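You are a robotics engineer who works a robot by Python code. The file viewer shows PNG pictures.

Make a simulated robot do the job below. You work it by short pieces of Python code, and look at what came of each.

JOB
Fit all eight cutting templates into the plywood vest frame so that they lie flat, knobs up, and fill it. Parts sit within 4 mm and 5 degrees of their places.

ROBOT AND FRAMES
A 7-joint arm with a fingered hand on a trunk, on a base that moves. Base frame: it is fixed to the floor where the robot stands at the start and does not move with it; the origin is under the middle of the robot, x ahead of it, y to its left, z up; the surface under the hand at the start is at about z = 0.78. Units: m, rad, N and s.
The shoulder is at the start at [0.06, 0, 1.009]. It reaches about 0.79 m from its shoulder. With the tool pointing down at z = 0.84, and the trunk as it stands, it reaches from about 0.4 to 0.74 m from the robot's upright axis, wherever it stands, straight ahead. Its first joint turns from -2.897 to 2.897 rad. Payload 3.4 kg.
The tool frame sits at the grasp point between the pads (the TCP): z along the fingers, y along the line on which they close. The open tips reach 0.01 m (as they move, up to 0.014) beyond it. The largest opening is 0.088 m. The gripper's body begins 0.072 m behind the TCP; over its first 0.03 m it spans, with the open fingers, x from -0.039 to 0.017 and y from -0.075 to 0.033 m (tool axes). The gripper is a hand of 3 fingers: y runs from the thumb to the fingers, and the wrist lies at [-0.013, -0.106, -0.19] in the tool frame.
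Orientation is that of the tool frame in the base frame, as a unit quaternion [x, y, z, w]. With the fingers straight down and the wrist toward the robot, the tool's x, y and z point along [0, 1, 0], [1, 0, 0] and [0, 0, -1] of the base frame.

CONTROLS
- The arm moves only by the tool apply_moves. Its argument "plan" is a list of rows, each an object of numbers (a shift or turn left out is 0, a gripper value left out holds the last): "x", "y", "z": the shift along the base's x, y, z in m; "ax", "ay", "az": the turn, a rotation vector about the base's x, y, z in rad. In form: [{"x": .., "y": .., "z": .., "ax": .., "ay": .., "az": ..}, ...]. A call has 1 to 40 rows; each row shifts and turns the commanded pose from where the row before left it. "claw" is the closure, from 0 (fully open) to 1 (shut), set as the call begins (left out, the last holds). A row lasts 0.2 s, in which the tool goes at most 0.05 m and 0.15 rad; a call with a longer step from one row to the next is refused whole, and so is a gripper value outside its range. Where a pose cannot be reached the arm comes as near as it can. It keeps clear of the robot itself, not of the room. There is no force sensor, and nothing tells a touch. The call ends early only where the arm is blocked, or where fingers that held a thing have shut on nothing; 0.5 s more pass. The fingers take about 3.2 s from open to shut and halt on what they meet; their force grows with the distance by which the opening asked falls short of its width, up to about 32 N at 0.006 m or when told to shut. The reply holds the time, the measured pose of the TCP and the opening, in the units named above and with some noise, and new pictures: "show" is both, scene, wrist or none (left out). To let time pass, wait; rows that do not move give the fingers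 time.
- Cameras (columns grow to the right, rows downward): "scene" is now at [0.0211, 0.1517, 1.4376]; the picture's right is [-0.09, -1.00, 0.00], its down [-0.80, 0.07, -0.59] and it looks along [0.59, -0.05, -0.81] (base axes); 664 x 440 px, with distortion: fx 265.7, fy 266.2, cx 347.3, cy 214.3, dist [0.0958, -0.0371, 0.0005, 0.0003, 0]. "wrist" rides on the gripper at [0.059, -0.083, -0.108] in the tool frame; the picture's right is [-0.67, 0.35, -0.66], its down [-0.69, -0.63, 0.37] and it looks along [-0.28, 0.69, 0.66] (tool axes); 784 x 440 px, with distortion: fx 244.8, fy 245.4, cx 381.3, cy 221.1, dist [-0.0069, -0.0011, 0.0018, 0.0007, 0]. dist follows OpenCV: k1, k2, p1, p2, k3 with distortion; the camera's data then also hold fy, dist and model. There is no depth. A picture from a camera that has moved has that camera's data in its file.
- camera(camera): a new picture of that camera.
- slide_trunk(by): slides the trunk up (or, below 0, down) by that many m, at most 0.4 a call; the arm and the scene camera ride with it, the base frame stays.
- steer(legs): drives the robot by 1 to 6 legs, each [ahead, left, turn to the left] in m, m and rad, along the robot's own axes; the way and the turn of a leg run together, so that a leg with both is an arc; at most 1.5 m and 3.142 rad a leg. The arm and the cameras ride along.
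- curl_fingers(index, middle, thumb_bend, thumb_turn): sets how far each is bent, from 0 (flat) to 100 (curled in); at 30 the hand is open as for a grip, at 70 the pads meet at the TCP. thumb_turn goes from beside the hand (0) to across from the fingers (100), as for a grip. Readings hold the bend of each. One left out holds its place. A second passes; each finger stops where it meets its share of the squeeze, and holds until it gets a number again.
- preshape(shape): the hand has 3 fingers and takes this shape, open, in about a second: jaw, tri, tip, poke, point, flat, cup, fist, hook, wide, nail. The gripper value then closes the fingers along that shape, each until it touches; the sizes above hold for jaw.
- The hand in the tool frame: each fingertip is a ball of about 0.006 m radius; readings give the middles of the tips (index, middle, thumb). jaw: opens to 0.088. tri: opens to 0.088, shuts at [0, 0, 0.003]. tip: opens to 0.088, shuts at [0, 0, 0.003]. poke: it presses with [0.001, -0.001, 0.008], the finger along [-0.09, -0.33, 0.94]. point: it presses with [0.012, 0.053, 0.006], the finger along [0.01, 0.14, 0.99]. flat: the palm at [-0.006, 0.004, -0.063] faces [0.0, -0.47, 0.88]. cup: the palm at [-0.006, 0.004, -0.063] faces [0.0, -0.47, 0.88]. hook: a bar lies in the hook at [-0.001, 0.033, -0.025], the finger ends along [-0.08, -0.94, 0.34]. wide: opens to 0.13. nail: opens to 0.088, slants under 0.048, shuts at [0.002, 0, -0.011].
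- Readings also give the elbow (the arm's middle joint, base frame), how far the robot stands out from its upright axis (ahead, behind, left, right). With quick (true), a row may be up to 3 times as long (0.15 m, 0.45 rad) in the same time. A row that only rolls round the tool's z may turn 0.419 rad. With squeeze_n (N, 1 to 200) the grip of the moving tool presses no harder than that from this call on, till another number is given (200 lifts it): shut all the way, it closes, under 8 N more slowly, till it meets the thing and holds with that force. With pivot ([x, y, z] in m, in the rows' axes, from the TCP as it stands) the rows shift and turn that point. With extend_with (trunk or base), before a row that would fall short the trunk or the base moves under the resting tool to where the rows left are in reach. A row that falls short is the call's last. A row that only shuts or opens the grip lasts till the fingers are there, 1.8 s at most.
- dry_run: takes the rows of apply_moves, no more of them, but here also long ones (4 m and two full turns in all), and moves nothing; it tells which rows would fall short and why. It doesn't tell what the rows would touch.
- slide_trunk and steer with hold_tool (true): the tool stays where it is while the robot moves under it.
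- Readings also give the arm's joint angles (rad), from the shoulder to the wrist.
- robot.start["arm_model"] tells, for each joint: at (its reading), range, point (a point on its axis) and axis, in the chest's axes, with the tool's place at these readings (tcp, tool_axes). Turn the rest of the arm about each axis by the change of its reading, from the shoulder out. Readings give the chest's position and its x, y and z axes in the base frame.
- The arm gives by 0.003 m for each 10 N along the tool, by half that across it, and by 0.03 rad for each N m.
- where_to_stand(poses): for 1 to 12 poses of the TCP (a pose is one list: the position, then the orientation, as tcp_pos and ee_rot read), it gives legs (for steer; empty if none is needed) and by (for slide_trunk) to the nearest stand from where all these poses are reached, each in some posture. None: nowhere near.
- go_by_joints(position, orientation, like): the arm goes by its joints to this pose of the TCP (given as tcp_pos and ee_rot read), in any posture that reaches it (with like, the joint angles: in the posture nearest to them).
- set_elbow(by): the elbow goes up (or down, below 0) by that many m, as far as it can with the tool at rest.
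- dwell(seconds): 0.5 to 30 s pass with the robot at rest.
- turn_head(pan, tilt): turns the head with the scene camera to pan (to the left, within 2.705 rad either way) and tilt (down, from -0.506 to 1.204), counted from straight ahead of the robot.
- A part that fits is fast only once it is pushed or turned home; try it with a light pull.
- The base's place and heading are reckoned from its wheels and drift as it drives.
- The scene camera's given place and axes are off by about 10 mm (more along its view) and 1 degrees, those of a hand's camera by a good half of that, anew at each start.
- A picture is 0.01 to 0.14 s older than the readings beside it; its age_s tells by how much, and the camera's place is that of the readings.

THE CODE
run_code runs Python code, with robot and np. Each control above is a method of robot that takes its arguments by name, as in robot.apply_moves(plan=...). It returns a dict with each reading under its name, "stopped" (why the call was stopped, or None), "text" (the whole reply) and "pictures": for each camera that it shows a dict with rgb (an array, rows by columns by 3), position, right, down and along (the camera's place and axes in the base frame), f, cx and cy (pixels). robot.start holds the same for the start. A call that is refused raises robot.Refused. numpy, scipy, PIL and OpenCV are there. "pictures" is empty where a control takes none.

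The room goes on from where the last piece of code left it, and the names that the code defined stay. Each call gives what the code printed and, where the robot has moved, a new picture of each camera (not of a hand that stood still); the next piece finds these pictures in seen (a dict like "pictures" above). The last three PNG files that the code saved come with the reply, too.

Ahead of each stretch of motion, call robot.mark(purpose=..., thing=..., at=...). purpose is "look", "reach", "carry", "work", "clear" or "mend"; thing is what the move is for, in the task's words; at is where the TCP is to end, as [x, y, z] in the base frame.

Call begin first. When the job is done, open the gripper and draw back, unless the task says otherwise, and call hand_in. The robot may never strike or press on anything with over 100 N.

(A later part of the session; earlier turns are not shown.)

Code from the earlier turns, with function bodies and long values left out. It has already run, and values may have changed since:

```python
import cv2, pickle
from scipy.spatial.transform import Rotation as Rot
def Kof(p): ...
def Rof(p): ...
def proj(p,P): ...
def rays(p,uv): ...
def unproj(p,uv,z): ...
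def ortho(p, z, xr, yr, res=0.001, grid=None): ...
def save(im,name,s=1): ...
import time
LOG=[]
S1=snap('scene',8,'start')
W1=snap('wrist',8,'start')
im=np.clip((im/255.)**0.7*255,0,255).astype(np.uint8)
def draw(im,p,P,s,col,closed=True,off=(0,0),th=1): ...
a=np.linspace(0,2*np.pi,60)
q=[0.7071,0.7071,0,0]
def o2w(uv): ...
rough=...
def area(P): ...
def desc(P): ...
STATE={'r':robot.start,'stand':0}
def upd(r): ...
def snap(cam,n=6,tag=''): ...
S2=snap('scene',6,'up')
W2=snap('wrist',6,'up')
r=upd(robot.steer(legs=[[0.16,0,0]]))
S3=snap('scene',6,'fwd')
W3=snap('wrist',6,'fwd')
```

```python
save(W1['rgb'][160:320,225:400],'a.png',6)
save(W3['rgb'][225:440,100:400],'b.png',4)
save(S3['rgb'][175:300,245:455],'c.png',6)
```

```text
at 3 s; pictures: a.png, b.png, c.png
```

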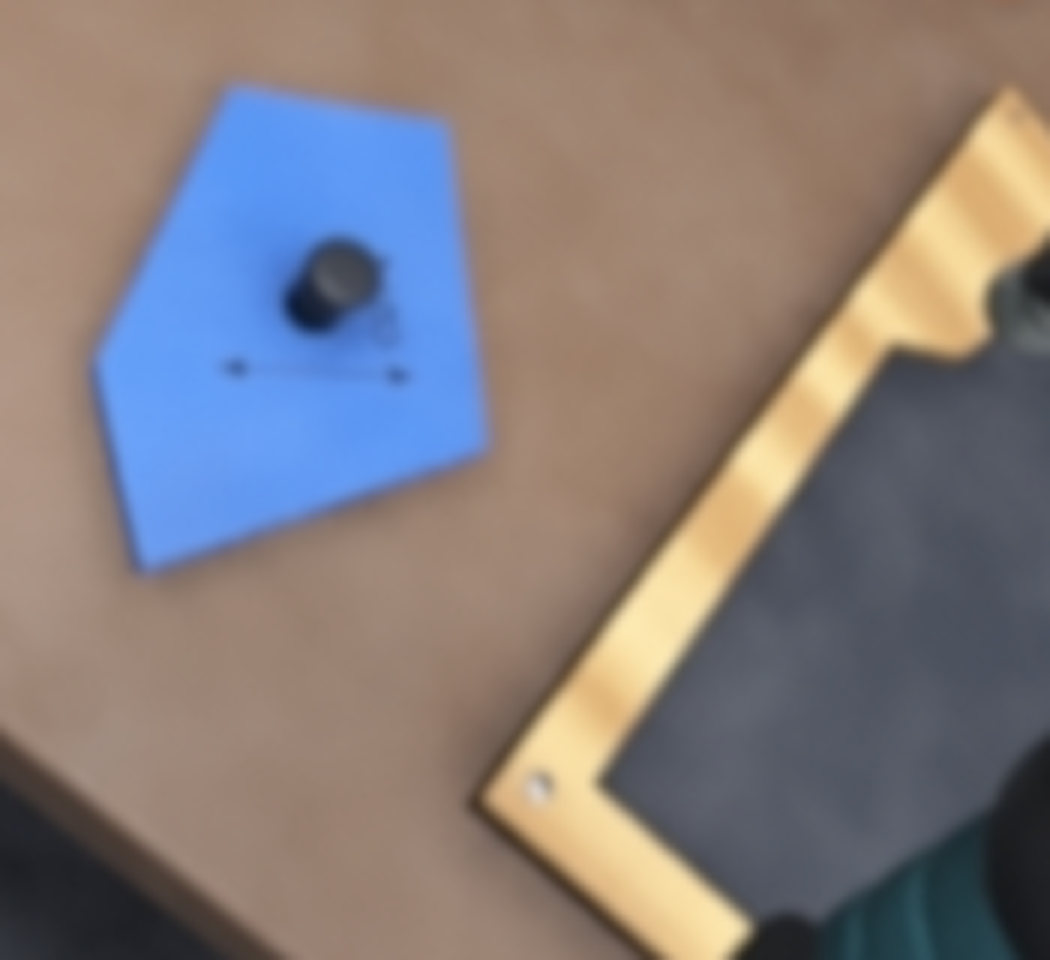

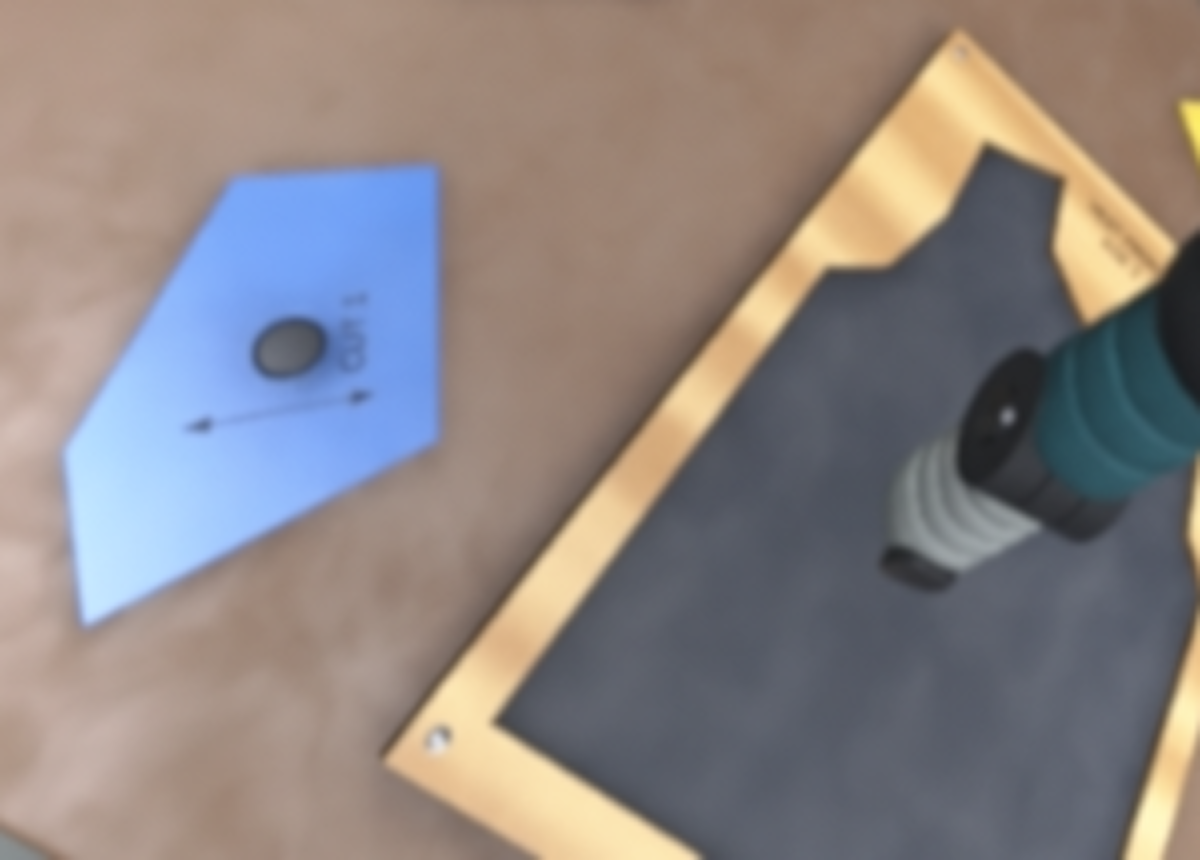

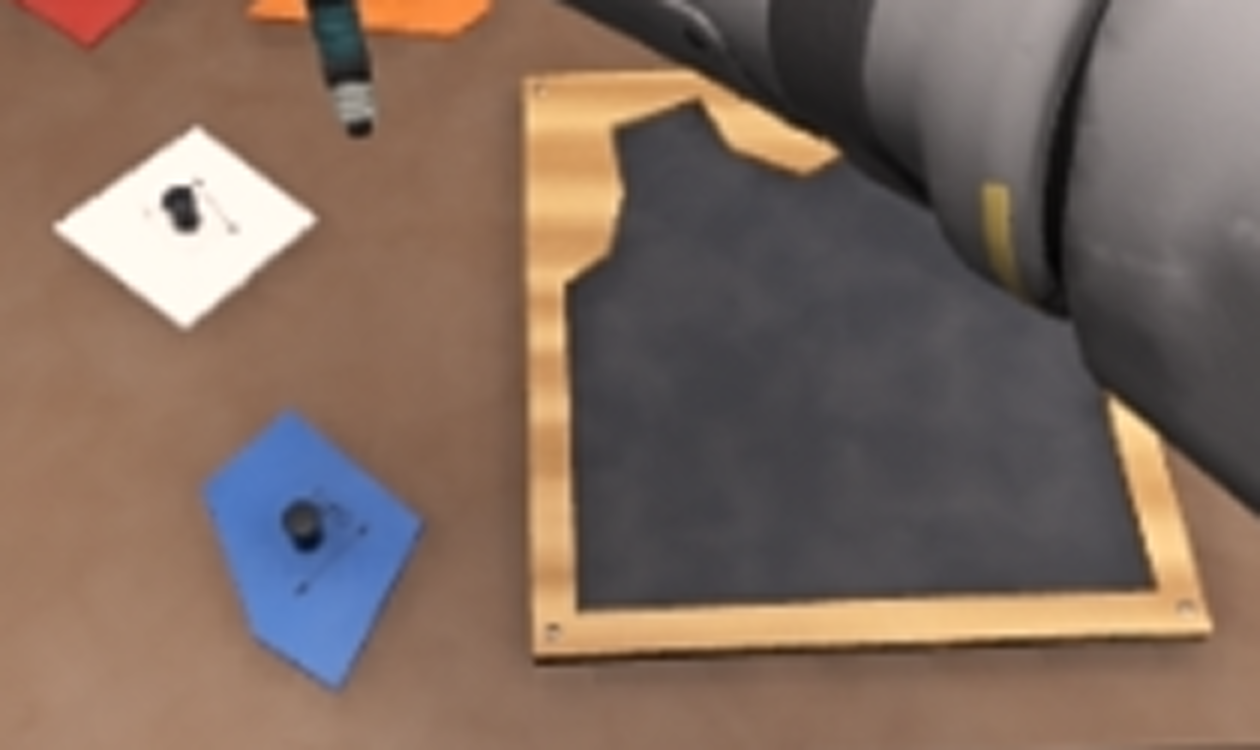

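```python
for p in (W1,W2,W3,S1,S2,S3): print(p['position'],p['right'],p['along'],p['state']['tcp_pos'])
def profile(p,a,b,w=8):
    a=np.array(a,float);b=np.array(b,float);t=(b-a)/np.linalg.norm(b-a);n=np.array([t[1],-t[0]])
    ds=np.arange(-w,w+.01,1); ss=np.linspace(0.25,0.75,30)
    P=a+ss[:,None,None]*(b-a)+ds[None,:,None]*n
    v=cv2.remap(p['rgbf'],P[...,0].astype(np.float32),P[...,1].astype(np.float32),cv2.INTER_CUBIC).mean(0)
    return v
np.set_printoptions(linewidth=200,suppress=True,precision=4)
print(profile(W3,(100+437/4,225+165/4),(100+440/4,225+440/4)).T.round())
print(profile(W3,(100+828/4,225+268/4),(100+492/4,225+722/4)).T.round())
print(profile(W3,(205,161),(207,219)).T.round())
print(profile(S3,(245+566/6,175+288/6),(245+578/6,175+610/6)).T.round())
import os,scipy; print(os.cpu_count(),scipy.__version__,cv2.__version__)
try:
    import matplotlib; print('mpl')
except Exception as e: print(e)
try:
    import shapely; print('shapely')
except Exception as e: print(e)
```

```text
[0.3311 0.269  1.136 ] [ 0.3495 -0.6689  0.6561] [ 0.6939 -0.2857 -0.661 ] [0.4148, 0.2094, 1.0285]
[0.332  0.268  1.2347] [ 0.3485 -0.6679  0.6576] [ 0.6949 -0.2868 -0.6596] [0.4144, 0.21, 1.127]
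[0.4942 0.2717 1.2361] [ 0.3501 -0.667   0.6577] [ 0.6966 -0.2841 -0.6588] [0.5791, 0.2135, 1.1285]
[0.0211 0.1517 1.4376] [-8.990e-02 -9.959e-01  7.000e-04] [ 0.5886 -0.0538 -0.8067] [0.4148, 0.2094, 1.0285]
[0.021  0.1517 1.538 ] [-8.990e-02 -9.959e-01  7.000e-04] [ 0.5887 -0.0537 -0.8066] [0.4144, 0.21, 1.127]
[0.1856 0.1525 1.5376] [-8.670e-02 -9.962e-01  8.000e-04] [ 0.5886 -0.0519 -0.8068] [0.5791, 0.2135, 1.1285]
[[112. 111. 111. 111. 111. 112. 113. 115. 121. 131. 138. 142. 145. 147. 149. 151. 152.]
 [155. 155. 154. 154. 154. 153. 147. 135. 125. 121. 120. 122. 124. 126. 128. 129. 130.]
 [236. 236. 236. 235. 235. 232. 219. 190. 156. 130. 116. 113. 113. 115. 116. 117. 117.]]
[[232. 232. 232. 232. 231. 225. 200. 152. 103.  82.  80.  80.  81.  82.  83.  84.  84.]
 [197. 197. 197. 196. 197. 193. 173. 134.  95.  81.  82.  84.  85.  86.  87.  88.  88.]
 [148. 148. 147. 147. 149. 150. 139. 113.  89.  85.  90.  93.  94.  95.  96.  97.  98.]]
[[158. 156. 154. 150. 146. 141. 148. 184. 231. 254. 254. 254. 254. 254. 254. 253. 254.]
 [133. 131. 129. 126. 122. 120. 133. 175. 230. 255. 255. 255. 255. 255. 255. 255. 255.]
 [116. 114. 113. 111. 108. 109. 125. 173. 230. 255. 255. 255. 255. 255. 255. 255. 255.]]
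[[136. 193. 214. 214. 213. 213. 216. 171.  82.  64.  66.  66.  67.  68.  69.  70.  71.]
 [100. 150. 165. 162. 161. 162. 169. 136.  64.  57.  63.  64.  65.  66.  67.  68.  69.]
 [ 70. 108. 115. 108. 106. 108. 121. 103.  49.  55.  66.  67.  68.  70.  71.  71.  72.]]
2 1.16.1 4.12.0
No module named 'matplotlib'
No module named 'shapely'
at 3 s; pictures: none, as the robot has not moved
```

```python
src=r'''
from scipy.special import ndtr
from scipy.optimize import least_squares
import scipy.sparse as sp
def T4(R=np.eye(3),t=(0,0,0)):
    T=np.eye(4);T[:3,:3]=R;T[:3,3]=t;return T
def T6(v): return T4(cv2.Rodrigues(np.array(v[3:6],float))[0],v[:3])
def Rz(a): c,s=np.cos(a),np.sin(a); return np.array([[c,-s,0],[s,c,0],[0,0,1.]])
def T3(v,z=0): return T4(Rz(v[2]),(v[0],v[1],z))
def inv(T): return T4(T[:3,:3].T,-T[:3,:3].T@T[:3,3])
def ap(T,P): return np.asarray(P,float)@T[:3,:3].T+T[:3,3]
def v6(T): return np.r_[T[:3,3],Rot.from_matrix(T[:3,:3]).as_rotvec()]
def camT(p): return T4(Rof(p),p['position'])
def toolT(r): return T4(Rot.from_quat(r['ee_rot']).as_matrix(),r['tcp_pos'])
def withT(p,T):
    q=dict(p);q['position']=T[:3,3];q['right']=T[:3,0];q['down']=T[:3,1];q['along']=T[:3,2];return q
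def z3(P,z=0): P=np.asarray(P,float).reshape(-1,2); return np.c_[P,np.full(len(P),z)]
YCC=np.array([[.299,.587,.114],[-.1687,-.3313,.5],[.5,-.4187,-.0813]])
SIG={'wrist':(1.12,1.45),'scene':(0.55,1.1)}
def fit_profile(ds,v,w,cam,rng):
    """v: n x 3 rgb profile, inside at ds<0; w: width of the middle band (side face or gap)"""
    y=v@YCC.T; dl=np.arange(-rng,rng+.001,0.05); best=np.zeros(len(dl)); cols=[]
    top0=y[:4].mean(0)
    for c in range(3):
        s=SIG[cam][0 if c==0 else 1]
        x=ds[None,:]-dl[:,None]
        a=ndtr(x/s); b=ndtr((x-w)/s)
        B=np.stack([1-a,a-b,b,b*(x-w)/5,(1-a)*x/5],2)
        lam=np.array([0,0.02,0,0.03 if c==0 else 0.3,0.5]); pri=np.array([0,0.6*top0[c],0,0,0])
        H=np.einsum('kni,knj->kij',B,B)+np.diag(lam+1e-6); g=np.einsum('kni,n->ki',B,y[:,c])+lam*pri
        co=np.linalg.solve(H,g[...,None])[...,0]
        best+=((np.einsum('kni,ki->kn',B,co)-y[:,c])**2).sum(1)+((co-pri)**2*lam).sum(1); cols.append(co)
    i=int(np.argmin(best)); d=dl[i]
    if 0<i<len(dl)-1: d+=0.05*0.5*(best[i-1]-best[i+1])/(best[i-1]-2*best[i]+best[i+1]+1e-12)
    else: return None
    C=np.array([c[i,:3] for c in cols]).T
    return d,np.sqrt(best[i]/len(ds)/3),C
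def measure_poly(p,T,P3,down,sign,rng=2.0,seg=16,corner=3.0,mask=None,gapf=None,edges=None):
    """P3: top polygon (ccw, world); down: vector to the foot of the side; sign +1: body inside"""
    q=withT(p,T); out=[]; H,W=p['rgbf'].shape[:2]; cam=p['cam']
    up=-down/np.linalg.norm(down)
    for i in (range(len(P3)) if edges is None else edges):
        A,B=P3[i],P3[(i+1)%len(P3)]
        no=np.cross(B-A,up); no*=sign/np.linalg.norm(no)
        ss=np.linspace(0,1,201); uv=proj(q,A+ss[:,None]*(B-A))
        ok=(uv[:,0]>8)&(uv[:,0]<W-9)&(uv[:,1]>8)&(uv[:,1]<H-9)
        if ok.sum()<5: continue
        ss=ss[ok];uv=uv[ok]
        L=np.r_[0,np.cumsum(np.linalg.norm(np.diff(uv,axis=0),axis=1))]
        cr=corner if cam=='wrist' else corner*0.75
        if L[-1]>50: cr*=1.6
        if L[-1]<2*cr+2: continue
        ns=max(1,int(round((L[-1]-2*cr)/seg)))
        if L[-1]-2*cr>8: ns=max(ns,2)
        br=np.linspace(cr,L[-1]-cr,ns+1)
        for k in range(ns):
            sk=np.interp(np.linspace(br[k],br[k+1],max(3,int(br[k+1]-br[k])|1)),L,ss)
            X=A+sk[:,None]*(B-A); u=proj(q,X); m=len(sk)//2
            t=u[-1]-u[0]; t/=np.linalg.norm(t); n=np.array([t[1],-t[0]])
            e=proj(q,[X[m]+no*0.001,X[m]+down])-u[m]
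            if e[0]@n<0: n=-n
            sc=e[0]@n; w=max(0,e[1]@n); kind='side' if w>0.15 else 'free'
            if gapf is not None:
                g=gapf(X,no)
                if g is None: continue
                if g*sc<w+(5.5 if cam=='wrist' else 3.5): kind='gap'; w=max(g*sc,0.2)
            hw=(3.5 if cam=='wrist' else 2.5)+0.5*rng
            ds=np.arange(-hw,hw+min(w,9)+.01,0.5)
            G=(u[:,None,:]+ds[None,:,None]*n).astype(np.float32)
            if G[...,0].min()<1 or G[...,1].min()<1 or G[...,0].max()>W-2 or G[...,1].max()>H-2: continue
            if mask is not None and mask[np.round(G[...,1]).astype(int),np.round(G[...,0]).astype(int)].any(): continue
            v=cv2.remap(p['rgbf'],G[...,0].copy(),G[...,1].copy(),cv2.INTER_CUBIC).mean(0)
            f=fit_profile(ds,v,w,cam,rng)
            if f is None: continue
            d,rms,C=f; con=max(np.linalg.norm(C[0]-C[2]),np.linalg.norm(C[0]-C[1])*min(1,w/3))
            if con<18 or rms>0.045*con+0.8: continue
            um=u[m]+d*n
            nd=cv2.undistortPointsIter(um.reshape(1,1,2),Kof(p),np.array(p['dist'],float),None,None,(3,50,1e-9)).ravel()
            sg=np.hypot(0.12,0.12*min(w,1.5))*(1.6 if kind=='gap' else 1)*max(1,np.sqrt(8/(br[k+1]-br[k])))
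            out.append(dict(e=i,uv=um,nd=np.r_[nd,1],sg=sg,d=d,w=w,sc=sc,C=C,rms=rms,kind=kind,s=sk[m],n=n))
    return out
def edge_res(Pc,ei,nd,f):
    N=np.cross(Pc[ei],Pc[(ei+1)%len(Pc)])
    return f*(N*nd).sum(1)/np.hypot(N[:,0],N[:,1])
def solve(X,blocks,free,iters=8,verbose=False,cov=False):
    """blocks: (keys, fn, robust)"""
    free=[k for k in dict.fromkeys(free)]
    idx={};n=0
    for k in free: idx[k]=n;n+=X[k].size
    blocks=[b for b in blocks if any(k in idx for k in b[0])]
    for it in range(iters):
        H=np.zeros((n,n));g=np.zeros(n);cost=0;cnt=0
        for keys,fn,rob in blocks:
            r=fn(X);cols=[];J=[]
            for k in dict.fromkeys(keys):
                if k not in idx: continue
                a=X[k].reshape(-1)
                for j in range(a.size):
                    o=a[j];a[j]=o+1e-7;J.append((fn(X)-r)/1e-7);a[j]=o;cols.append(idx[k]+j)
            J=np.array(J).T
            w=1/(1+(r/rob)**2) if rob else np.ones(len(r))
            H[np.ix_(cols,cols)]+=J.T@(J*w[:,None]);g[cols]+=J.T@(w*r);cost+=(w*r*r).sum();cnt+=len(r)
        H+=np.eye(n)*1e-2
        dx=-np.linalg.solve(H,g)
        for k in free: X[k]=X[k]+dx[idx[k]:idx[k]+X[k].size].reshape(X[k].shape)
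        if verbose: print(it,round(cost,1),cnt,np.abs(dx).max())
        if abs(dx@g)<0.02: break
    if cov:
        C=np.sqrt(np.diag(np.linalg.inv(H)))
        return cost,cnt,{k:C[idx[k]:idx[k]+X[k].size] for k in free}
    return cost,cnt
def prior(k,m,s): 
    m=np.array(m,float).copy(); s=np.array(s,float)
    return ([k],lambda X:((X[k]-m)/s).ravel(),0)
'''
open('lib1.py','w').write(src); exec(src)
# nominal hand-eye from the readings
Es=[inv(toolT(p['state']))@camT(p) for p in (W1,W2,W3)]
for E in Es: print(v6(E))
E0=T6(np.mean([v6(E) for E in Es],0)); E0[:3,3]=[0.059,-0.083,-0.108]
print(E0)
def pm(shape,polys,d=3):
    m=np.zeros(shape[:2],np.uint8)
    for P in polys: cv2.fillPoly(m,[np.array(P,np.int32)],1)
    return cv2.dilate(m,np.ones((2*d+1,2*d+1),np.uint8))>0
HAND_OPEN=pm(W1['rgb'].shape,[[(388,210),(405,194),(440,180),(470,165),(500,165),(570,188),(680,238),(720,208),(784,185),(784,440),(622,440),(620,415),(560,350),(528,318),(518,290),(470,313),(420,334),(385,347),(372,360),(358,359),(336,373),(320,368),(320,348),(350,314),(392,290),(420,250),(452,222),(440,218),(410,233),(398,228)]],2)
ARM0=pm(S1['rgb'].shape,[[(235,157),(262,148),(258,128),(278,90),(300,90),(325,107),(400,129),(455,138),(470,133),(600,202),(664,202),(664,440),(390,440),(400,340),(450,316),(470,322),(496,292),(425,238),(400,208),(310,163),(304,168),(309,198),(301,199),(289,160),(255,169),(237,170)]],1)
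for p in (W1,W2,W3): p['mask']=HAND_OPEN
for p in (S1,S2,S3): p['mask']=ARM0
```

```text
[ 0.0596 -0.084  -0.1073 -0.7275  0.8194  2.2813]
[ 0.0578 -0.0826 -0.1077 -0.7277  0.8193  2.2813]
[ 0.0583 -0.0846 -0.1078 -0.7261  0.8177  2.2814]
[[-0.6689 -0.6864 -0.2855  0.059 ]
 [ 0.3481 -0.6286  0.6955 -0.083 ]
 [-0.6568  0.3658  0.6594 -0.108 ]
 [ 0.      0.      0.      1.    ]]
at 3 s; pictures: none, as the robot has not moved
```

```python
src=r'''
NAMES=['blue','white','red','orange','purple','green','pink','yellow']
def imgT(X,p):
    i=p['id']
    return T3(X['st%d'%p['stand']])@p['T0']@T6(X['n%d'%i])@T6(X['ext_'+p['cam']])
def imgkeys(p): return ['st%d'%p['stand'],'n%d'%p['id'],'ext_'+p['cam']]
def objT(X,p,name,key):
    """pose of the underside of a piece in the world"""
    if key.startswith('h_'):   # in the hand: pose in the nominal camera frame
        return imgT(X,p)@inv(T6(X['ext_wrist']))@inv(E0)@FLIP@T6(np.r_[X[key][:5],0])@T3([0,0,X[key][5]])
    if key.startswith('p_'): return T3(X[key],X['zt'][0]+X['h0'][0])
    return T3(X[key],X['zt'][0])
FLIP=T4(np.array([[0,1,0],[1,0,0],[0,0,-1.]]))
def objP(X,p,name,key):
    if name in('fin','fout'): return ap(T3(X['fp'],X['zt'][0]),z3(X[name],X['hf'][0]))
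    return ap(objT(X,p,name,key),z3(X[name],X['th'][0]))
def objkeys(name,key):
    if name in('fin','fout'): return [name,'fp','zt','hf']
    return [name,key,'zt','th']+(['h0'] if key.startswith('p_') else [])
def knobmask(X,p,T):
    q=withT(p,T); m=np.zeros(p['rgb'].shape[:2],np.uint8); a=np.linspace(0,6.283,16)
    for name,key in p['objs'].items():
        if name not in NAMES: continue
        To=objT(X,p,name,key)
        P=np.r_[np.c_[.0095*np.cos(a),.0095*np.sin(a),a*0+.004],np.c_[.0105*np.cos(a),.0105*np.sin(a),a*0+X['kh'][0]]]
        uv=proj(q,ap(To,P))
        if np.abs(uv).max()<3000: cv2.fillConvexPoly(m,cv2.convexHull(np.round(uv).astype(np.int32)),1)
    return m>0
def ray_poly(o,d,P):
    A=P;B=np.roll(P,-1,0);e=B-A;den=d[0]*e[:,1]-d[1]*e[:,0];den[np.abs(den)<1e-12]=1e-12
    t=((A[:,0]-o[0])*e[:,1]-(A[:,1]-o[1])*e[:,0])/den; s=((A[:,0]-o[0])*d[1]-(A[:,1]-o[1])*d[0])/den
    ok=(s>=0)&(s<=1)&(t>-0.004)
    return t[ok].min() if ok.any() else 1.0
def dense(P,n=12): 
    return np.concatenate([P[i]+np.linspace(0,1,n,endpoint=False)[:,None]*(P[(i+1)%len(P)]-P[i]) for i in range(len(P))])
def measure(X,p,rng=2.0,only=None):
    T=imgT(X,p); q=withT(p,T); base=p['mask']|knobmask(X,p,T)
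    if only is None or 'M' not in p: p['M']={}
    held=[n for n,k in p['objs'].items() if k.startswith('h_')]
    hm=np.zeros(base.shape,np.uint8)
    for n in held:
        P=dense(objP(X,p,n,p['objs'][n]))
        for dz in (0,X['th'][0]):
            uv=proj(q,P-[0,0,dz]); uv=uv[np.abs(uv).max(1)<5000]
            cv2.fillPoly(hm,[np.round(uv).astype(np.int32)],1)
    hm=cv2.dilate(hm,np.ones((5,5),np.uint8))>0
    inn={n:objP(X,p,n,k)[:,:2] for n,k in p['objs'].items() if k.startswith('p_') or n=='fin'}
    for name,key in p['objs'].items():
        if only and name not in only: continue
        P=objP(X,p,name,key)
        h={'fin':X['hf'][0]-X['h0'][0],'fout':X['hf'][0]}.get(name,X['th'][0])
        gapf=None
        if name in inn and len(inn)>1:
            def gapf(Xs,no,name=name):
                gs=[min(ray_poly(x,no,Q) for m,Q in inn.items() if m!=name) for x in (Xs[0],Xs[len(Xs)//2],Xs[-1])]
                if min(gs)<0.008 and max(gs)-min(gs)>0.002: return None
                return max(gs[1],0.0002)
        ms=measure_poly(p,T,P,np.array([0,0,-h]),-1 if name=='fin' else 1,rng,mask=base if name in held else base|hm,gapf=gapf)
        if ms: p['M'][name]=ms
        else: p['M'].pop(name,None)
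def img_blocks(p,rob=2.0):
    bl=[]
    for name,ms in p['M'].items():
        key=p['objs'][name]
        ei=np.array([m['e'] for m in ms]);nd=np.array([m['nd'] for m in ms]);sg=np.array([m['sg'] for m in ms])*p.get('sgs',1)
        bk='b_%s_%s'%(p['cam'],'white' if name=='white' else 'all'); sn=-1 if name=='fin' else 1
        def fn(X,name=name,key=key,ei=ei,nd=nd,sg=sg,bk=bk,sn=sn):
            return (sn*edge_res(ap(inv(imgT(X,p)),objP(X,p,name,key)),ei,nd,p['f'])-X[bk][0])/sg
        bl.append((imgkeys(p)+objkeys(name,key)+[bk],fn,rob))
    bl.append(prior('n%d'%p['id'],np.zeros(6),p.get('nsig',[.001]*3+[.002]*3)))
    return bl+p.get('extra',[])
def reg(p,objs,mask=None):
    p['T0']=camT(p); p['objs']=dict(objs); X['n%d'%p['id']]=np.zeros(6)
    if mask is not None: p['mask']=mask
    k='st%d'%p['stand']
    if k not in X: X[k]=X['st%d'%(p['stand']-1)].copy()
def show(p,name,box=None,s=2,pts=True,extra=None):
    H,W=p['rgb'].shape[:2]; x0,y0,x1,y1=box or (0,0,W,H)
    im=cv2.resize(p['rgb'][y0:y1,x0:x1],None,fx=s,fy=s,interpolation=cv2.INTER_CUBIC)
    q=withT(p,imgT(X,p)); a=np.linspace(0,6.283,30)
    def dr(P,col):
        uv=proj(q,P); ok=np.abs(uv).max(1)<3000; uv=(uv-[x0,y0]+.5)*s-.5
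        for i in range(len(uv)):
            j=(i+1)%len(uv)
            if ok[i] and ok[j]: cv2.line(im,tuple(int(c) for c in np.round(uv[i]*16)),tuple(int(c) for c in np.round(uv[j]*16)),col,1,cv2.LINE_AA,4)
    for n,k in p['objs'].items():
        dr(dense(objP(X,p,n,k)),(0,255,255))
        if n in NAMES:
            To=objT(X,p,n,k)
            dr(ap(To,np.c_[X['kr'][1]*np.cos(a),X['kr'][1]*np.sin(a),a*0+X['kh'][0]]),(0,255,0))
            dr(ap(To,np.c_[X['kr'][0]*np.cos(a),X['kr'][0]*np.sin(a),a*0+X['th'][0]]),(0,255,0))
    for P,col in (extra or []): dr(dense(P),col)
    if pts:
        for n,ms in p.get('M',{}).items():
            for m in ms: cv2.circle(im,tuple(int(c) for c in np.round(((m['uv']-[x0,y0]+.5)*s-.5)*16)),28,(255,0,0) if m['kind']!='gap' else (255,0,255),-1,cv2.LINE_AA,4)
    save(im,name)
'''
open('lib2.py','w').write(src); exec(src)
X={}
knob0=dict(blue=(269,553),white=(194,349),red=(118,138),orange=(314,160),purple=(824,557),green=(976,493),pink=(938,293),yellow=(622,162))
for n in NAMES:
    c=o2w([knob0[n]])[0]; X[n]=rough[n]-c; X['t_'+n]=np.r_[c,0.]
Pk=o2w([(951+5,224-3),(1015+5,335-3),(940+5,355-3),(908+5,327-3),(861+5,327-3),(861+5,267-3),(914+5,248-3)])[::-1]
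X['pink']=Pk-X['t_pink'][:2]
half=np.array([(141,0),(141,192),(115,211),(104,253),(108,304),(54,326),(41,284)],float)/1000
XY=np.r_[half,[[0,.261]],half[::-1]*[-1,1]]
X['fin']=np.c_[XY[:,1],-XY[:,0]]
X['fout']=np.array([[-.022,-.164],[.350,-.164],[.350,.164],[-.022,.164]])
X['fp']=np.array([0.494,0.004,-0.036])
for k,v in dict(zt=.78,hf=.008,th=.005,h0=.002,kh=.034).items(): X[k]=np.array([v])
X['kr']=np.array([.007,.009])
for k in ['ext_wrist','ext_scene']: X[k]=np.zeros(6)
for c in ['wrist','scene']:
    for k in ['white','all']: X['b_%s_%s'%(c,k)]=np.zeros(1)
X['st0']=np.zeros(3); X['st1']=np.array([0.003,-0.003,0])
OBJ={'fin':'fp','fout':'fp',**{n:'t_'+n for n in NAMES}}
IM=[S1,W1,S2,W2,S3,W3]
for p in IM: reg(p,OBJ)
# first guess of the scene camera's mount error from a few corners
Pw=z3(o2w([(258,478),(287,632),(121,346),(405,602),(688,612),(504,278),(126,210)]),.785)
Ps=z3(o2w([(260,463),(289,621),(120,328),(408,591),(694,605),(507,261),(127,189)]),.785)
uv=proj(S3,Ps)
print(solve(X,[(['ext_scene'],lambda X:(proj(withT(S3,imgT(X,S3)),Pw)-uv).ravel()/0.5,0),prior('ext_scene',np.zeros(6),[.01]*3+[.017]*3)],['ext_scene']),X['ext_scene'])
Py=unproj(withT(S1,imgT(X,S1)),proj(S1,z3(o2w([(657,61),(567,133),(645,194),(683,149)]),.785)),.785)[:,:2]
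X['yellow']=Py-X['t_yellow'][:2]
X0={k:v.copy() for k,v in X.items()}
def gpriors():
    b=[prior('ext_wrist',np.zeros(6),[.005,.005,.008]+[.009]*3),prior('ext_scene',np.zeros(6),[.01,.01,.015]+[.017]*3),
       prior('zt',[.78],.005),prior('hf',[.008],.003),prior('th',[.005],.001),prior('h0',[.002],.002),prior('fp',X0['fp'],[.01,.01,.05])]
    for n in NAMES+['fin','fout']: b.append(prior(n,X0[n],.005))
    for k in X:
        if k.startswith('b_'): b.append(prior(k,[0],.15))
        if k.startswith('st') and k!='st0':
            k0='st%d'%(int(k[2:])-1); b.append(([k,k0],lambda X,k=k,k0=k0:(X[k]-X[k0])/[.006,.006,.01],0))
    return b
t=time.time()
for rng in (3,2,1.5):
    for p in IM: measure(X,p,rng)
    free=[k for k in X if k not in('st0','kh','kr','h0') and not k.startswith('t_')]
    print(solve(X,gpriors()+sum([img_blocks(p,3) for p in IM],[]),free,6),time.time()-t)
for k in ['ext_wrist','ext_scene','zt','hf','th','fp','st1']+[k for k in X if k[:2]=='b_']: print(k,X[k])
for n in NAMES+['fin','fout']: print(n,round(area(X[n])*1e6),desc(X[n]))
show(W3,'a.png',(90,80,520,440),3);show(W2,'b.png',(180,40,560,440),3);show(S2,'c.png',(200,90,520,290),4)
```

```text
(np.float64(6.745654956821761), 20) [-0.0062  0.0053  0.0024 -0.0101  0.0001 -0.0067]
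(np.float64(84.95841982540166), 580) 1.0339946746826172
(np.float64(97.51830945596983), 586) 1.8135795593261719
(np.float64(88.84898474200627), 588) 2.533987522125244
ext_wrist [ 0.0027 -0.0007 -0.0003 -0.0028 -0.0061 -0.0011]
ext_scene [-0.0031  0.0032  0.0075 -0.0143 -0.0034 -0.0027]
zt [0.7791]
hf [0.012]
th [0.0045]
fp [ 0.4886  0.0071 -0.0346]
st1 [ 0.0023 -0.0025 -0.0014]
b_wrist_white [0.2585]
b_wrist_all [0.23]
b_scene_white [-0.0185]
b_scene_all [0.054]
blue 9426 <0:113.6> 87.7 <1:147.9> 50.4 <2:79.5> 92.2 <3:109.0> 100.2 <4:90.0> 59.6
white 10791 <0:85.4> 110.4 <1:91.3> 98.6 <2:90.8> 104.4 <3:92.5> 102.7
red 8445 <0:111.0> 85.6 <1:85.3> 100.6 <2:79.5> 108.7 <3:84.2> 76.8
orange 12320 <0:65.9> 132.2 <1:127.7> 32.7 <2:134.9> 87.5 <3:82.5> 106.4 <4:129.0> 93.4
purple 10943 <0:106.1> 45.3 <1:223.7> 42.8 <2:89.1> 58.3 <3:105.5> 53.2 <4:201.8> 37.9 <5:102.9> 63.7 <6:138.0> 48.1 <7:113.1> 71.5
green 8663 <0:130.9> 74.9 <1:106.6> 103.7 <2:63.1> 95.0 <3:134.0> 64.6 <4:105.4> 37.9
pink 10985 <0:201.6> 54.2 <1:105.8> 58.5 <2:92.7> 43.7 <3:219.3> 42.9 <4:128.1> 70.4 <5:73.1> 131.8 <6:79.3> 42.2
yellow 6955 <0:62.8> 116.1 <1:76.0> 90.0 <2:92.9> 55.9 <3:128.3> 86.1
fin 78408 <0:90.0> 193.2 <1:127.5> 33.4 <2:215.4> 42.3 <3:201.2> 51.2 <4:107.7> 58.3 <5:88.8> 41.4 <6:219.7> 46.5 <7:236.1> 43.5 <8:222.7> 42.5 <9:88.9> 58.3 <10:106.8> 49.8 <11:198.8> 42.0 <12:217.3> 32.3 <13:128.8> 191.9 <14:90.1> 282.8
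fout 119311 <0:90.0> 367.9 <1:89.8> 325.3 <2:90.1> 366.5 <3:90.2> 324.5
at 3 s; pictures: a.png, b.png, c.png
```

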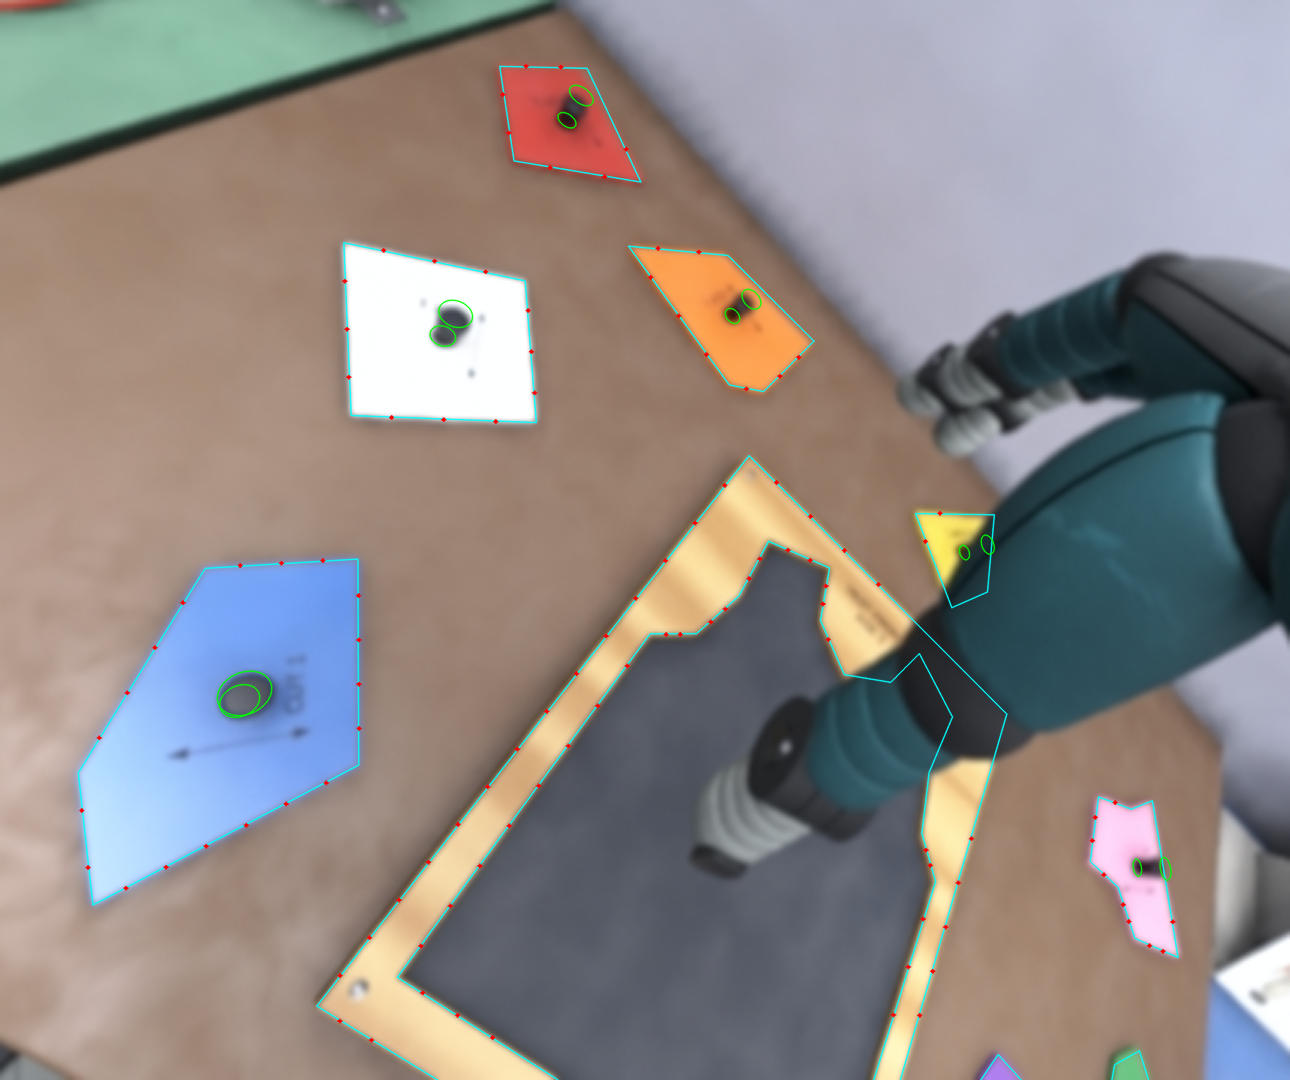

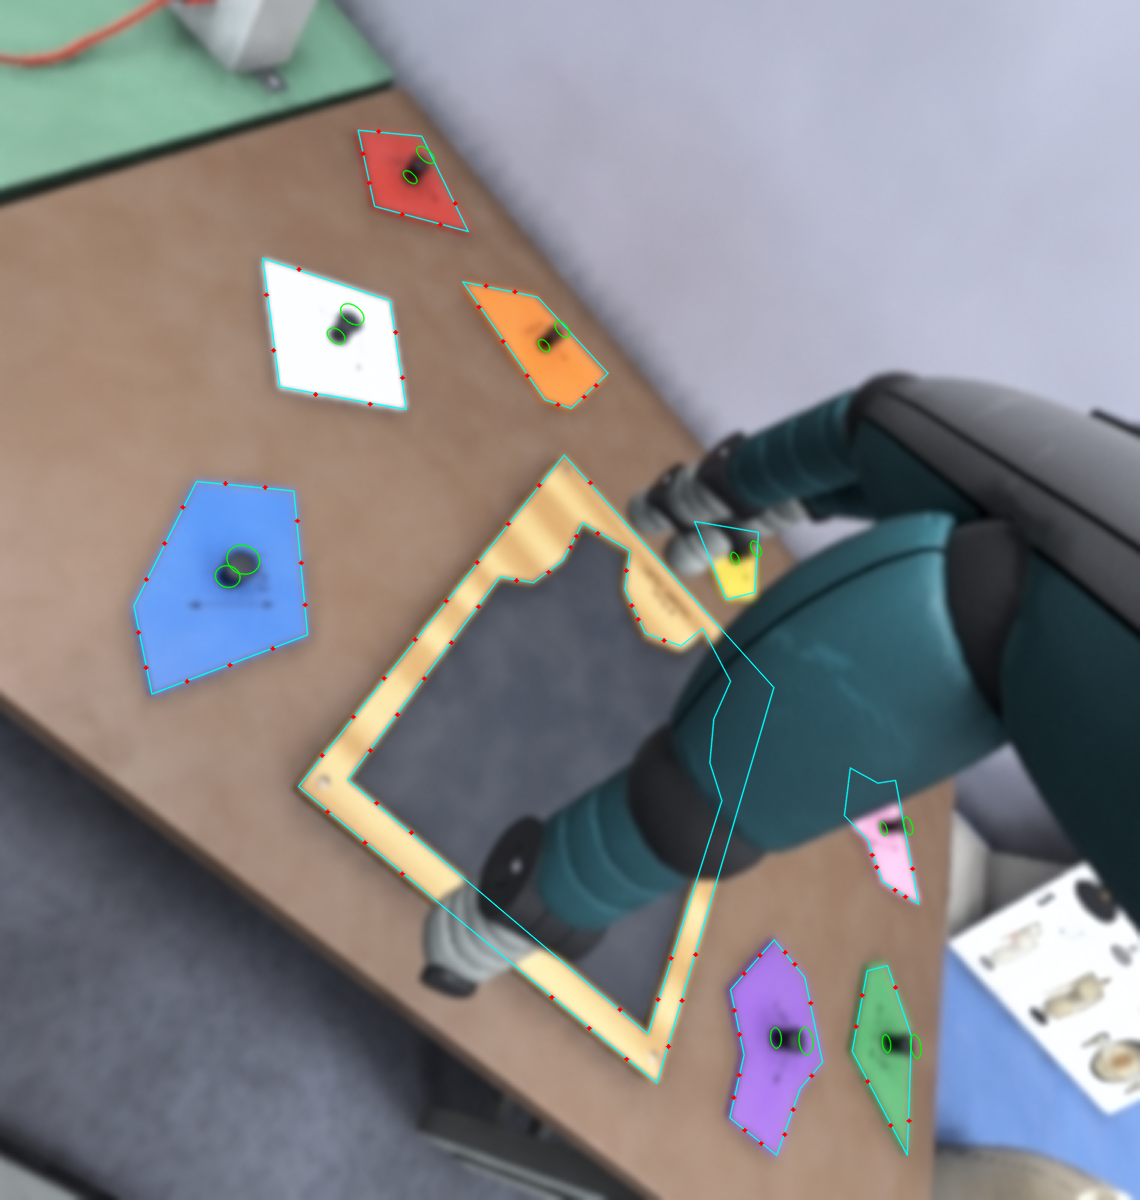

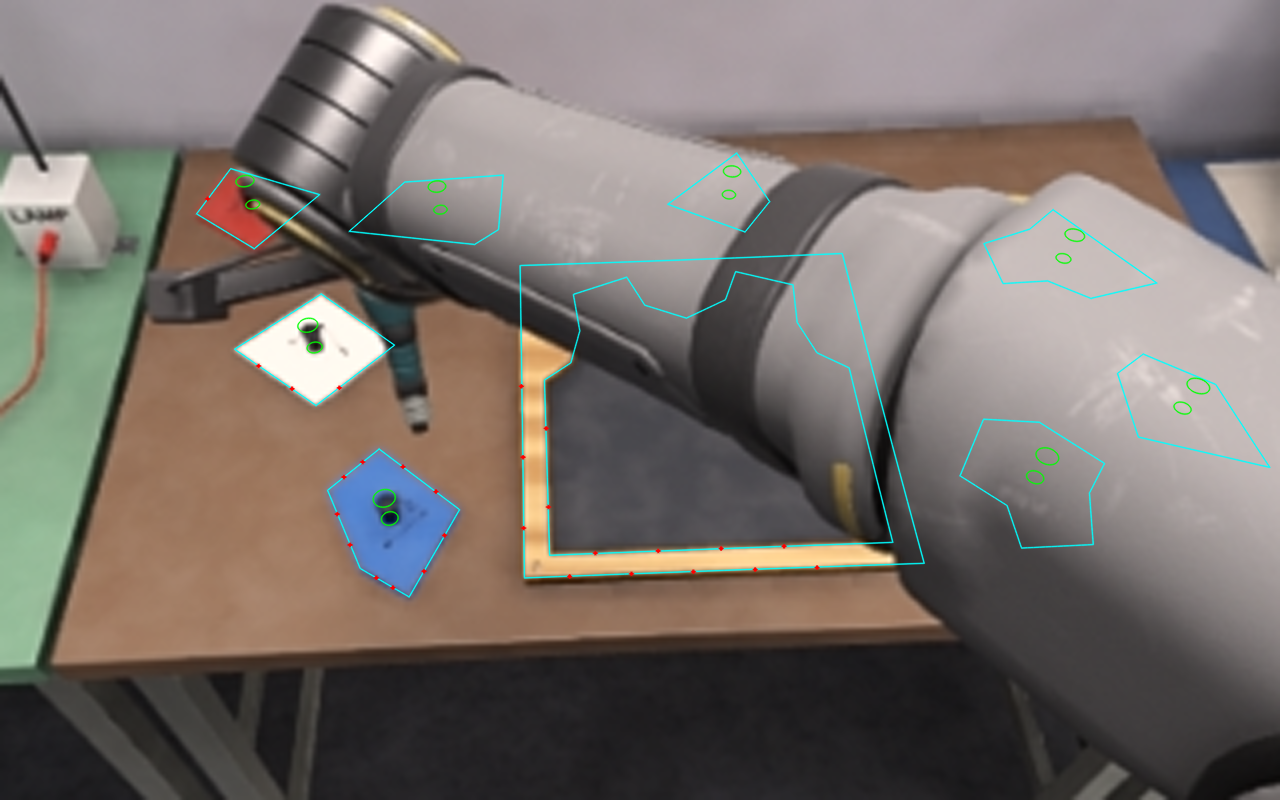

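```python
def tf2(P,v): c,s=np.cos(v[2]),np.sin(v[2]); return P@np.array([[c,s],[-s,c]])+v[:2]
RES=0.002
def ras(P,res=RES,sh=(180,160)):
    m=np.zeros(sh,np.uint8); uv=np.c_[(0.16-P[:,1])/res,(0.345-P[:,0])/res]
    cv2.fillPoly(m,[np.round(uv*16).astype(np.int32)],1,cv2.LINE_8,4); return m
def offs(P,d):
    e=np.roll(P,-1,0)-P; e/=np.linalg.norm(e,axis=1,keepdims=True); n=np.c_[e[:,1],-e[:,0]]; n0=np.roll(n,1,0)
    return P+d*(n+n0)/(1+(n*n0).sum(1))[:,None]
small={n:offs(X[n],-0.004) for n in NAMES}; big={n:offs(X[n],0.005) for n in NAMES}
def cands(n,polys):
    P=X[n];out=[]
    for Q in polys:   # boundary, free space on its left
        for j in range(len(Q)):
            a,b=Q[j],Q[(j+1)%len(Q)]
            for i in range(len(P)):
                c,d=P[i],P[(i+1)%len(P)]
                th=np.arctan2(*(b-a)[::-1])-np.arctan2(*(d-c)[::-1])
                for u,w in((c,a),(d,b)): out.append(np.r_[w-tf2(u[None],np.r_[0,0,th])[0],th])
    return out
occ0=1-ras(X['fin']); dsm={n:dense(small[n],6) for n in NAMES}
beam=[(0,{},occ0)]
t=time.time()
for depth in range(8):
    nb=[];seenk=set()
    for sc,pl,occ in beam:
        polys=[X['fin']]+[tf2(X[n],v)[::-1] for n,v in pl.items()]
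        for n in NAMES:
            if n in pl: continue
            for v in cands(n,polys):
                Pq=tf2(dsm[n],v); ij=np.round(np.c_[(0.345-Pq[:,0])/RES,(0.16-Pq[:,1])/RES]).astype(int)
                if ij.min()<0 or ij[:,0].max()>=180 or ij[:,1].max()>=160: continue
                if occ[ij[:,0],ij[:,1]].mean()>0.15: continue
                ov=int((ras(tf2(small[n],v))&occ).sum())
                if ov>15: continue
                con=int((ras(tf2(big[n],v))&occ).sum())
                nb.append((sc+con-15*ov,{**pl,n:v},occ|ras(tf2(X[n],v))))
    nb.sort(key=lambda b:-b[0]); beam=[]
    for b in nb:
        if any(set(b[1])==set(c[1]) and all(np.abs(tf2(X[n],b[1][n])-tf2(X[n],c[1][n])).max()<0.008 for n in b[1]) for c in beam): continue
        beam.append(b)
        if len(beam)>=40: break
    print(depth,len(nb),[b[0] for b in beam[:5]],time.time()-t)
    if not beam: break
    last=beam
COL=dict(blue=(80,140,250),white=(240,240,240),red=(220,60,50),orange=(255,150,60),purple=(170,110,230),green=(90,180,110),pink=(255,180,230),yellow=(250,225,80))
def layout(pl,res=0.0005):
    im=np.zeros((int(.36/res),int(.32/res),3),np.uint8)+np.uint8([200,170,120])
    f=lambda P:np.round(np.c_[(0.16-P[:,1])/res,(0.345-P[:,0])/res]*16).astype(np.int32)
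    cv2.fillPoly(im,[f(X['fin'])],(0,0,0),cv2.LINE_AA,4)
    for n,v in pl.items():
        P=tf2(X[n],v); o=im.copy(); cv2.fillPoly(o,[f(P)],COL[n],cv2.LINE_8,4); im=cv2.addWeighted(o,.75,im,.25,0)
    for n,v in pl.items():
        P=tf2(X[n],v)
        cv2.circle(im,tuple(int(c) for c in f(v[None,:2])[0]//16),int(.008/res),(0,0,0),-1)
        for i,u in enumerate(f(v[:2]+(P-v[:2])*.85)//16): cv2.putText(im,str(i),(int(u[0])-4,int(u[1])+4),0,.4,(0,0,0),1)
    return im
save(np.concatenate([layout(b[1],0.0007) for b in last[:3]],1),'a.png')
```

```text
0 451 [432, 371, 360, 348, 321] 0.0850059986114502
1 15429 [948, 812, 803, 780, 753] 3.615773916244507
2 9642 [1328, 1319, 1296, 1280, 1269] 6.497529983520508
3 5547 [1694, 1660, 1658, 1651, 1649] 8.946562767028809
4 3371 [2090, 2040, 2034, 2027, 2020] 11.026153326034546
5 1199 [2452, 2442, 2407, 2406, 2395] 12.668352365493774
6 125 [2763, 2758, 2745, 2744, 2742] 13.810124158859253
7 0 [] 14.433163404464722
at 3 s; pictures: a.png
```

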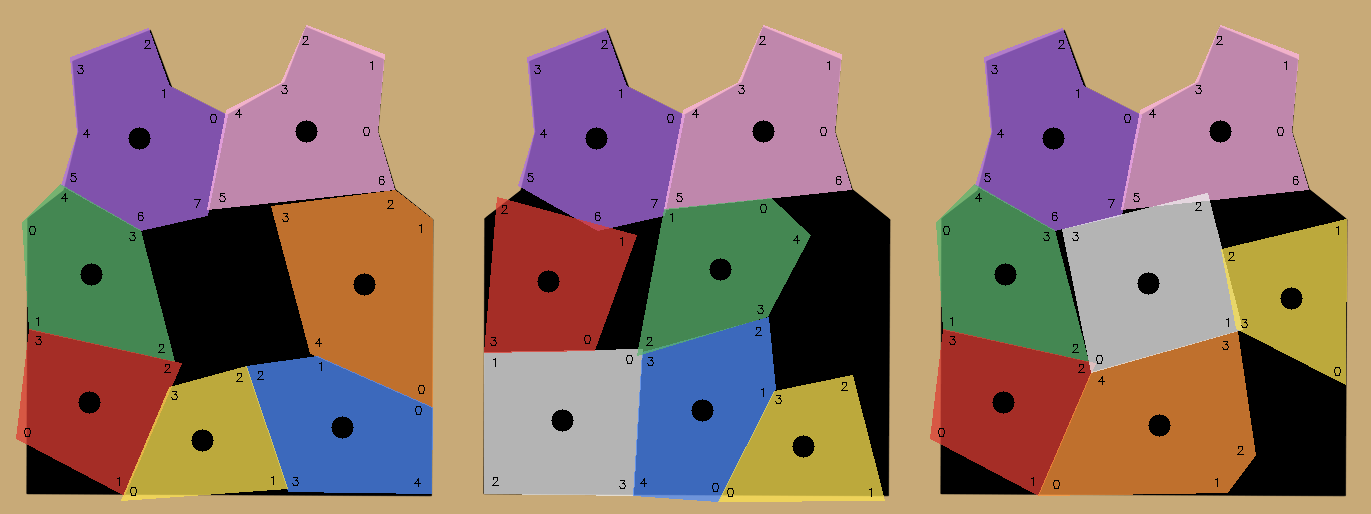

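```python
src=r'''
from scipy.ndimage import gaussian_filter1d
GAM=2.2
BL={'wrist':[1.05,0.7,0.0],'scene':[0.6,0.8,0.5]}
def lin(v): return (np.maximum(v,0)/255.)**GAM
_KC={}
def gk(n,s):
    k=(n,round(s,3))
    if k not in _KC: _KC[k]=gaussian_filter1d(np.eye(n),s/0.5,axis=0,mode='nearest')
    return _KC[k]
def pmodel(TH,ds,w,bl):
    # TH: m x 12: d, top3, bg3, mid3, ao, top slope
    x=ds[None,:]-TH[:,:1]; s=bl[0]; a=ndtr(x/s); b=ndtr((x-w)/s); tau=4.0
    ao=np.exp(-(x-w)/tau+s*s/2/tau**2)*ndtr((x-w)/s-s/tau)
    L=((1-a)*(1+TH[:,11:12]*np.minimum(x,0)))[...,None]*lin(TH[:,None,1:4])+(a-b)[...,None]*lin(TH[:,None,7:10])+(b-TH[:,10:11]*ao)[...,None]*lin(TH[:,None,4:7])
    y=(255*np.clip(L,1e-5,1)**(1/GAM))@YCC.T
    n=len(ds)
    y[...,1]=y[...,1]@gk(n,bl[1]).T; y[...,2]=y[...,2]@gk(n,bl[1]).T
    if bl[2]: y[...,0]=np.minimum(y[...,0]+bl[2]*(y[...,0]-y[...,0]@gk(n,1.0).T),255)
    return y
if 'fit_profile0' not in globals(): fit_profile0=fit_profile
PROF=[]
def fit_profile(ds,v,w,cam,rng,bl=None,keep=False):
    f=fit_profile0(ds,v,w,cam,rng)
    if f is None: return None
    if KEEP[0]: PROF.append((ds,v,w,cam,rng))
    bl=bl or BL[cam]; y=v@YCC.T
    top=v[:2].mean(0); top=np.where(top>252,275,top)
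    th=np.r_[f[0]-0.2,top,v[-2:].mean(0),0.6*top,0.2,0]
    def res(TH):
        t=TH[:,1:4];m=TH[:,7:10];k=(t*m).sum(1)/(t*t).sum(1)
        return np.c_[(pmodel(TH,ds,w,bl)-y).reshape(len(TH),-1),(k-0.6)/0.15,(m-k[:,None]*t)/10,(TH[:,10]-0.2)/0.2,TH[:,11]/0.004,(t-top)/15]
    lam=1e-3; st=np.r_[1e-3,[1e-2]*9,1e-3,1e-4]; r=res(th[None])[0]
    for it in range(8):
        J=((res(th+np.diag(st))-r)/st[:,None]).T; H=J.T@J
        dx=-np.linalg.solve(H+lam*np.diag(np.diag(H))+1e-6*np.eye(12),J.T@r); r2=res((th+dx)[None])[0]
        if r2@r2<r@r:
            th=th+dx;r=r2;lam/=3
            if abs(dx[0])<0.003 and it>1: break
        else: lam*=10
    if abs(th[0])>rng+.3: return None
    return th[0],np.sqrt((r[:y.size]**2).mean()),np.minimum(np.array([th[1:4],th[7:10],th[4:7]]),300)@YCC.T
KEEP=[False]
'''
open('lib3.py','w').write(src); exec(src)
X['kh'][:]=0.030
KEEP[0]=True
for p in IM: measure(X,p,1.5)
KEEP[0]=False
from scipy.optimize import minimize
for cam in ['wrist','scene']:
    pr=[a for a in PROF if a[3]==cam and a[2]<0.15][::2][:50]
    def c(b):
        fs=[fit_profile(*a,bl=list(b)) for a in pr]
        return np.mean([min(f[1],3) if f else 3 for f in fs])
    o=minimize(c,[BL[cam][0],BL[cam][1],0.3],method='Nelder-Mead',options=dict(maxfev=70,initial_simplex=np.array([BL[cam][0],BL[cam][1],0.2])+np.r_[np.zeros((1,3)),np.eye(3)*0.15]))
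    print(cam,len(pr),o.x,o.fun,c(BL[cam])); BL[cam]=list(o.x)
```

```text
wrist 50 [1.1193 0.9916 0.4703] 0.43348090989910654 0.6954775139651695
scene 29 [0.625  1.0172 0.422 ] 0.7326995964018856 0.9630612228788515
at 3 s; pictures: none, as the robot has not moved
```

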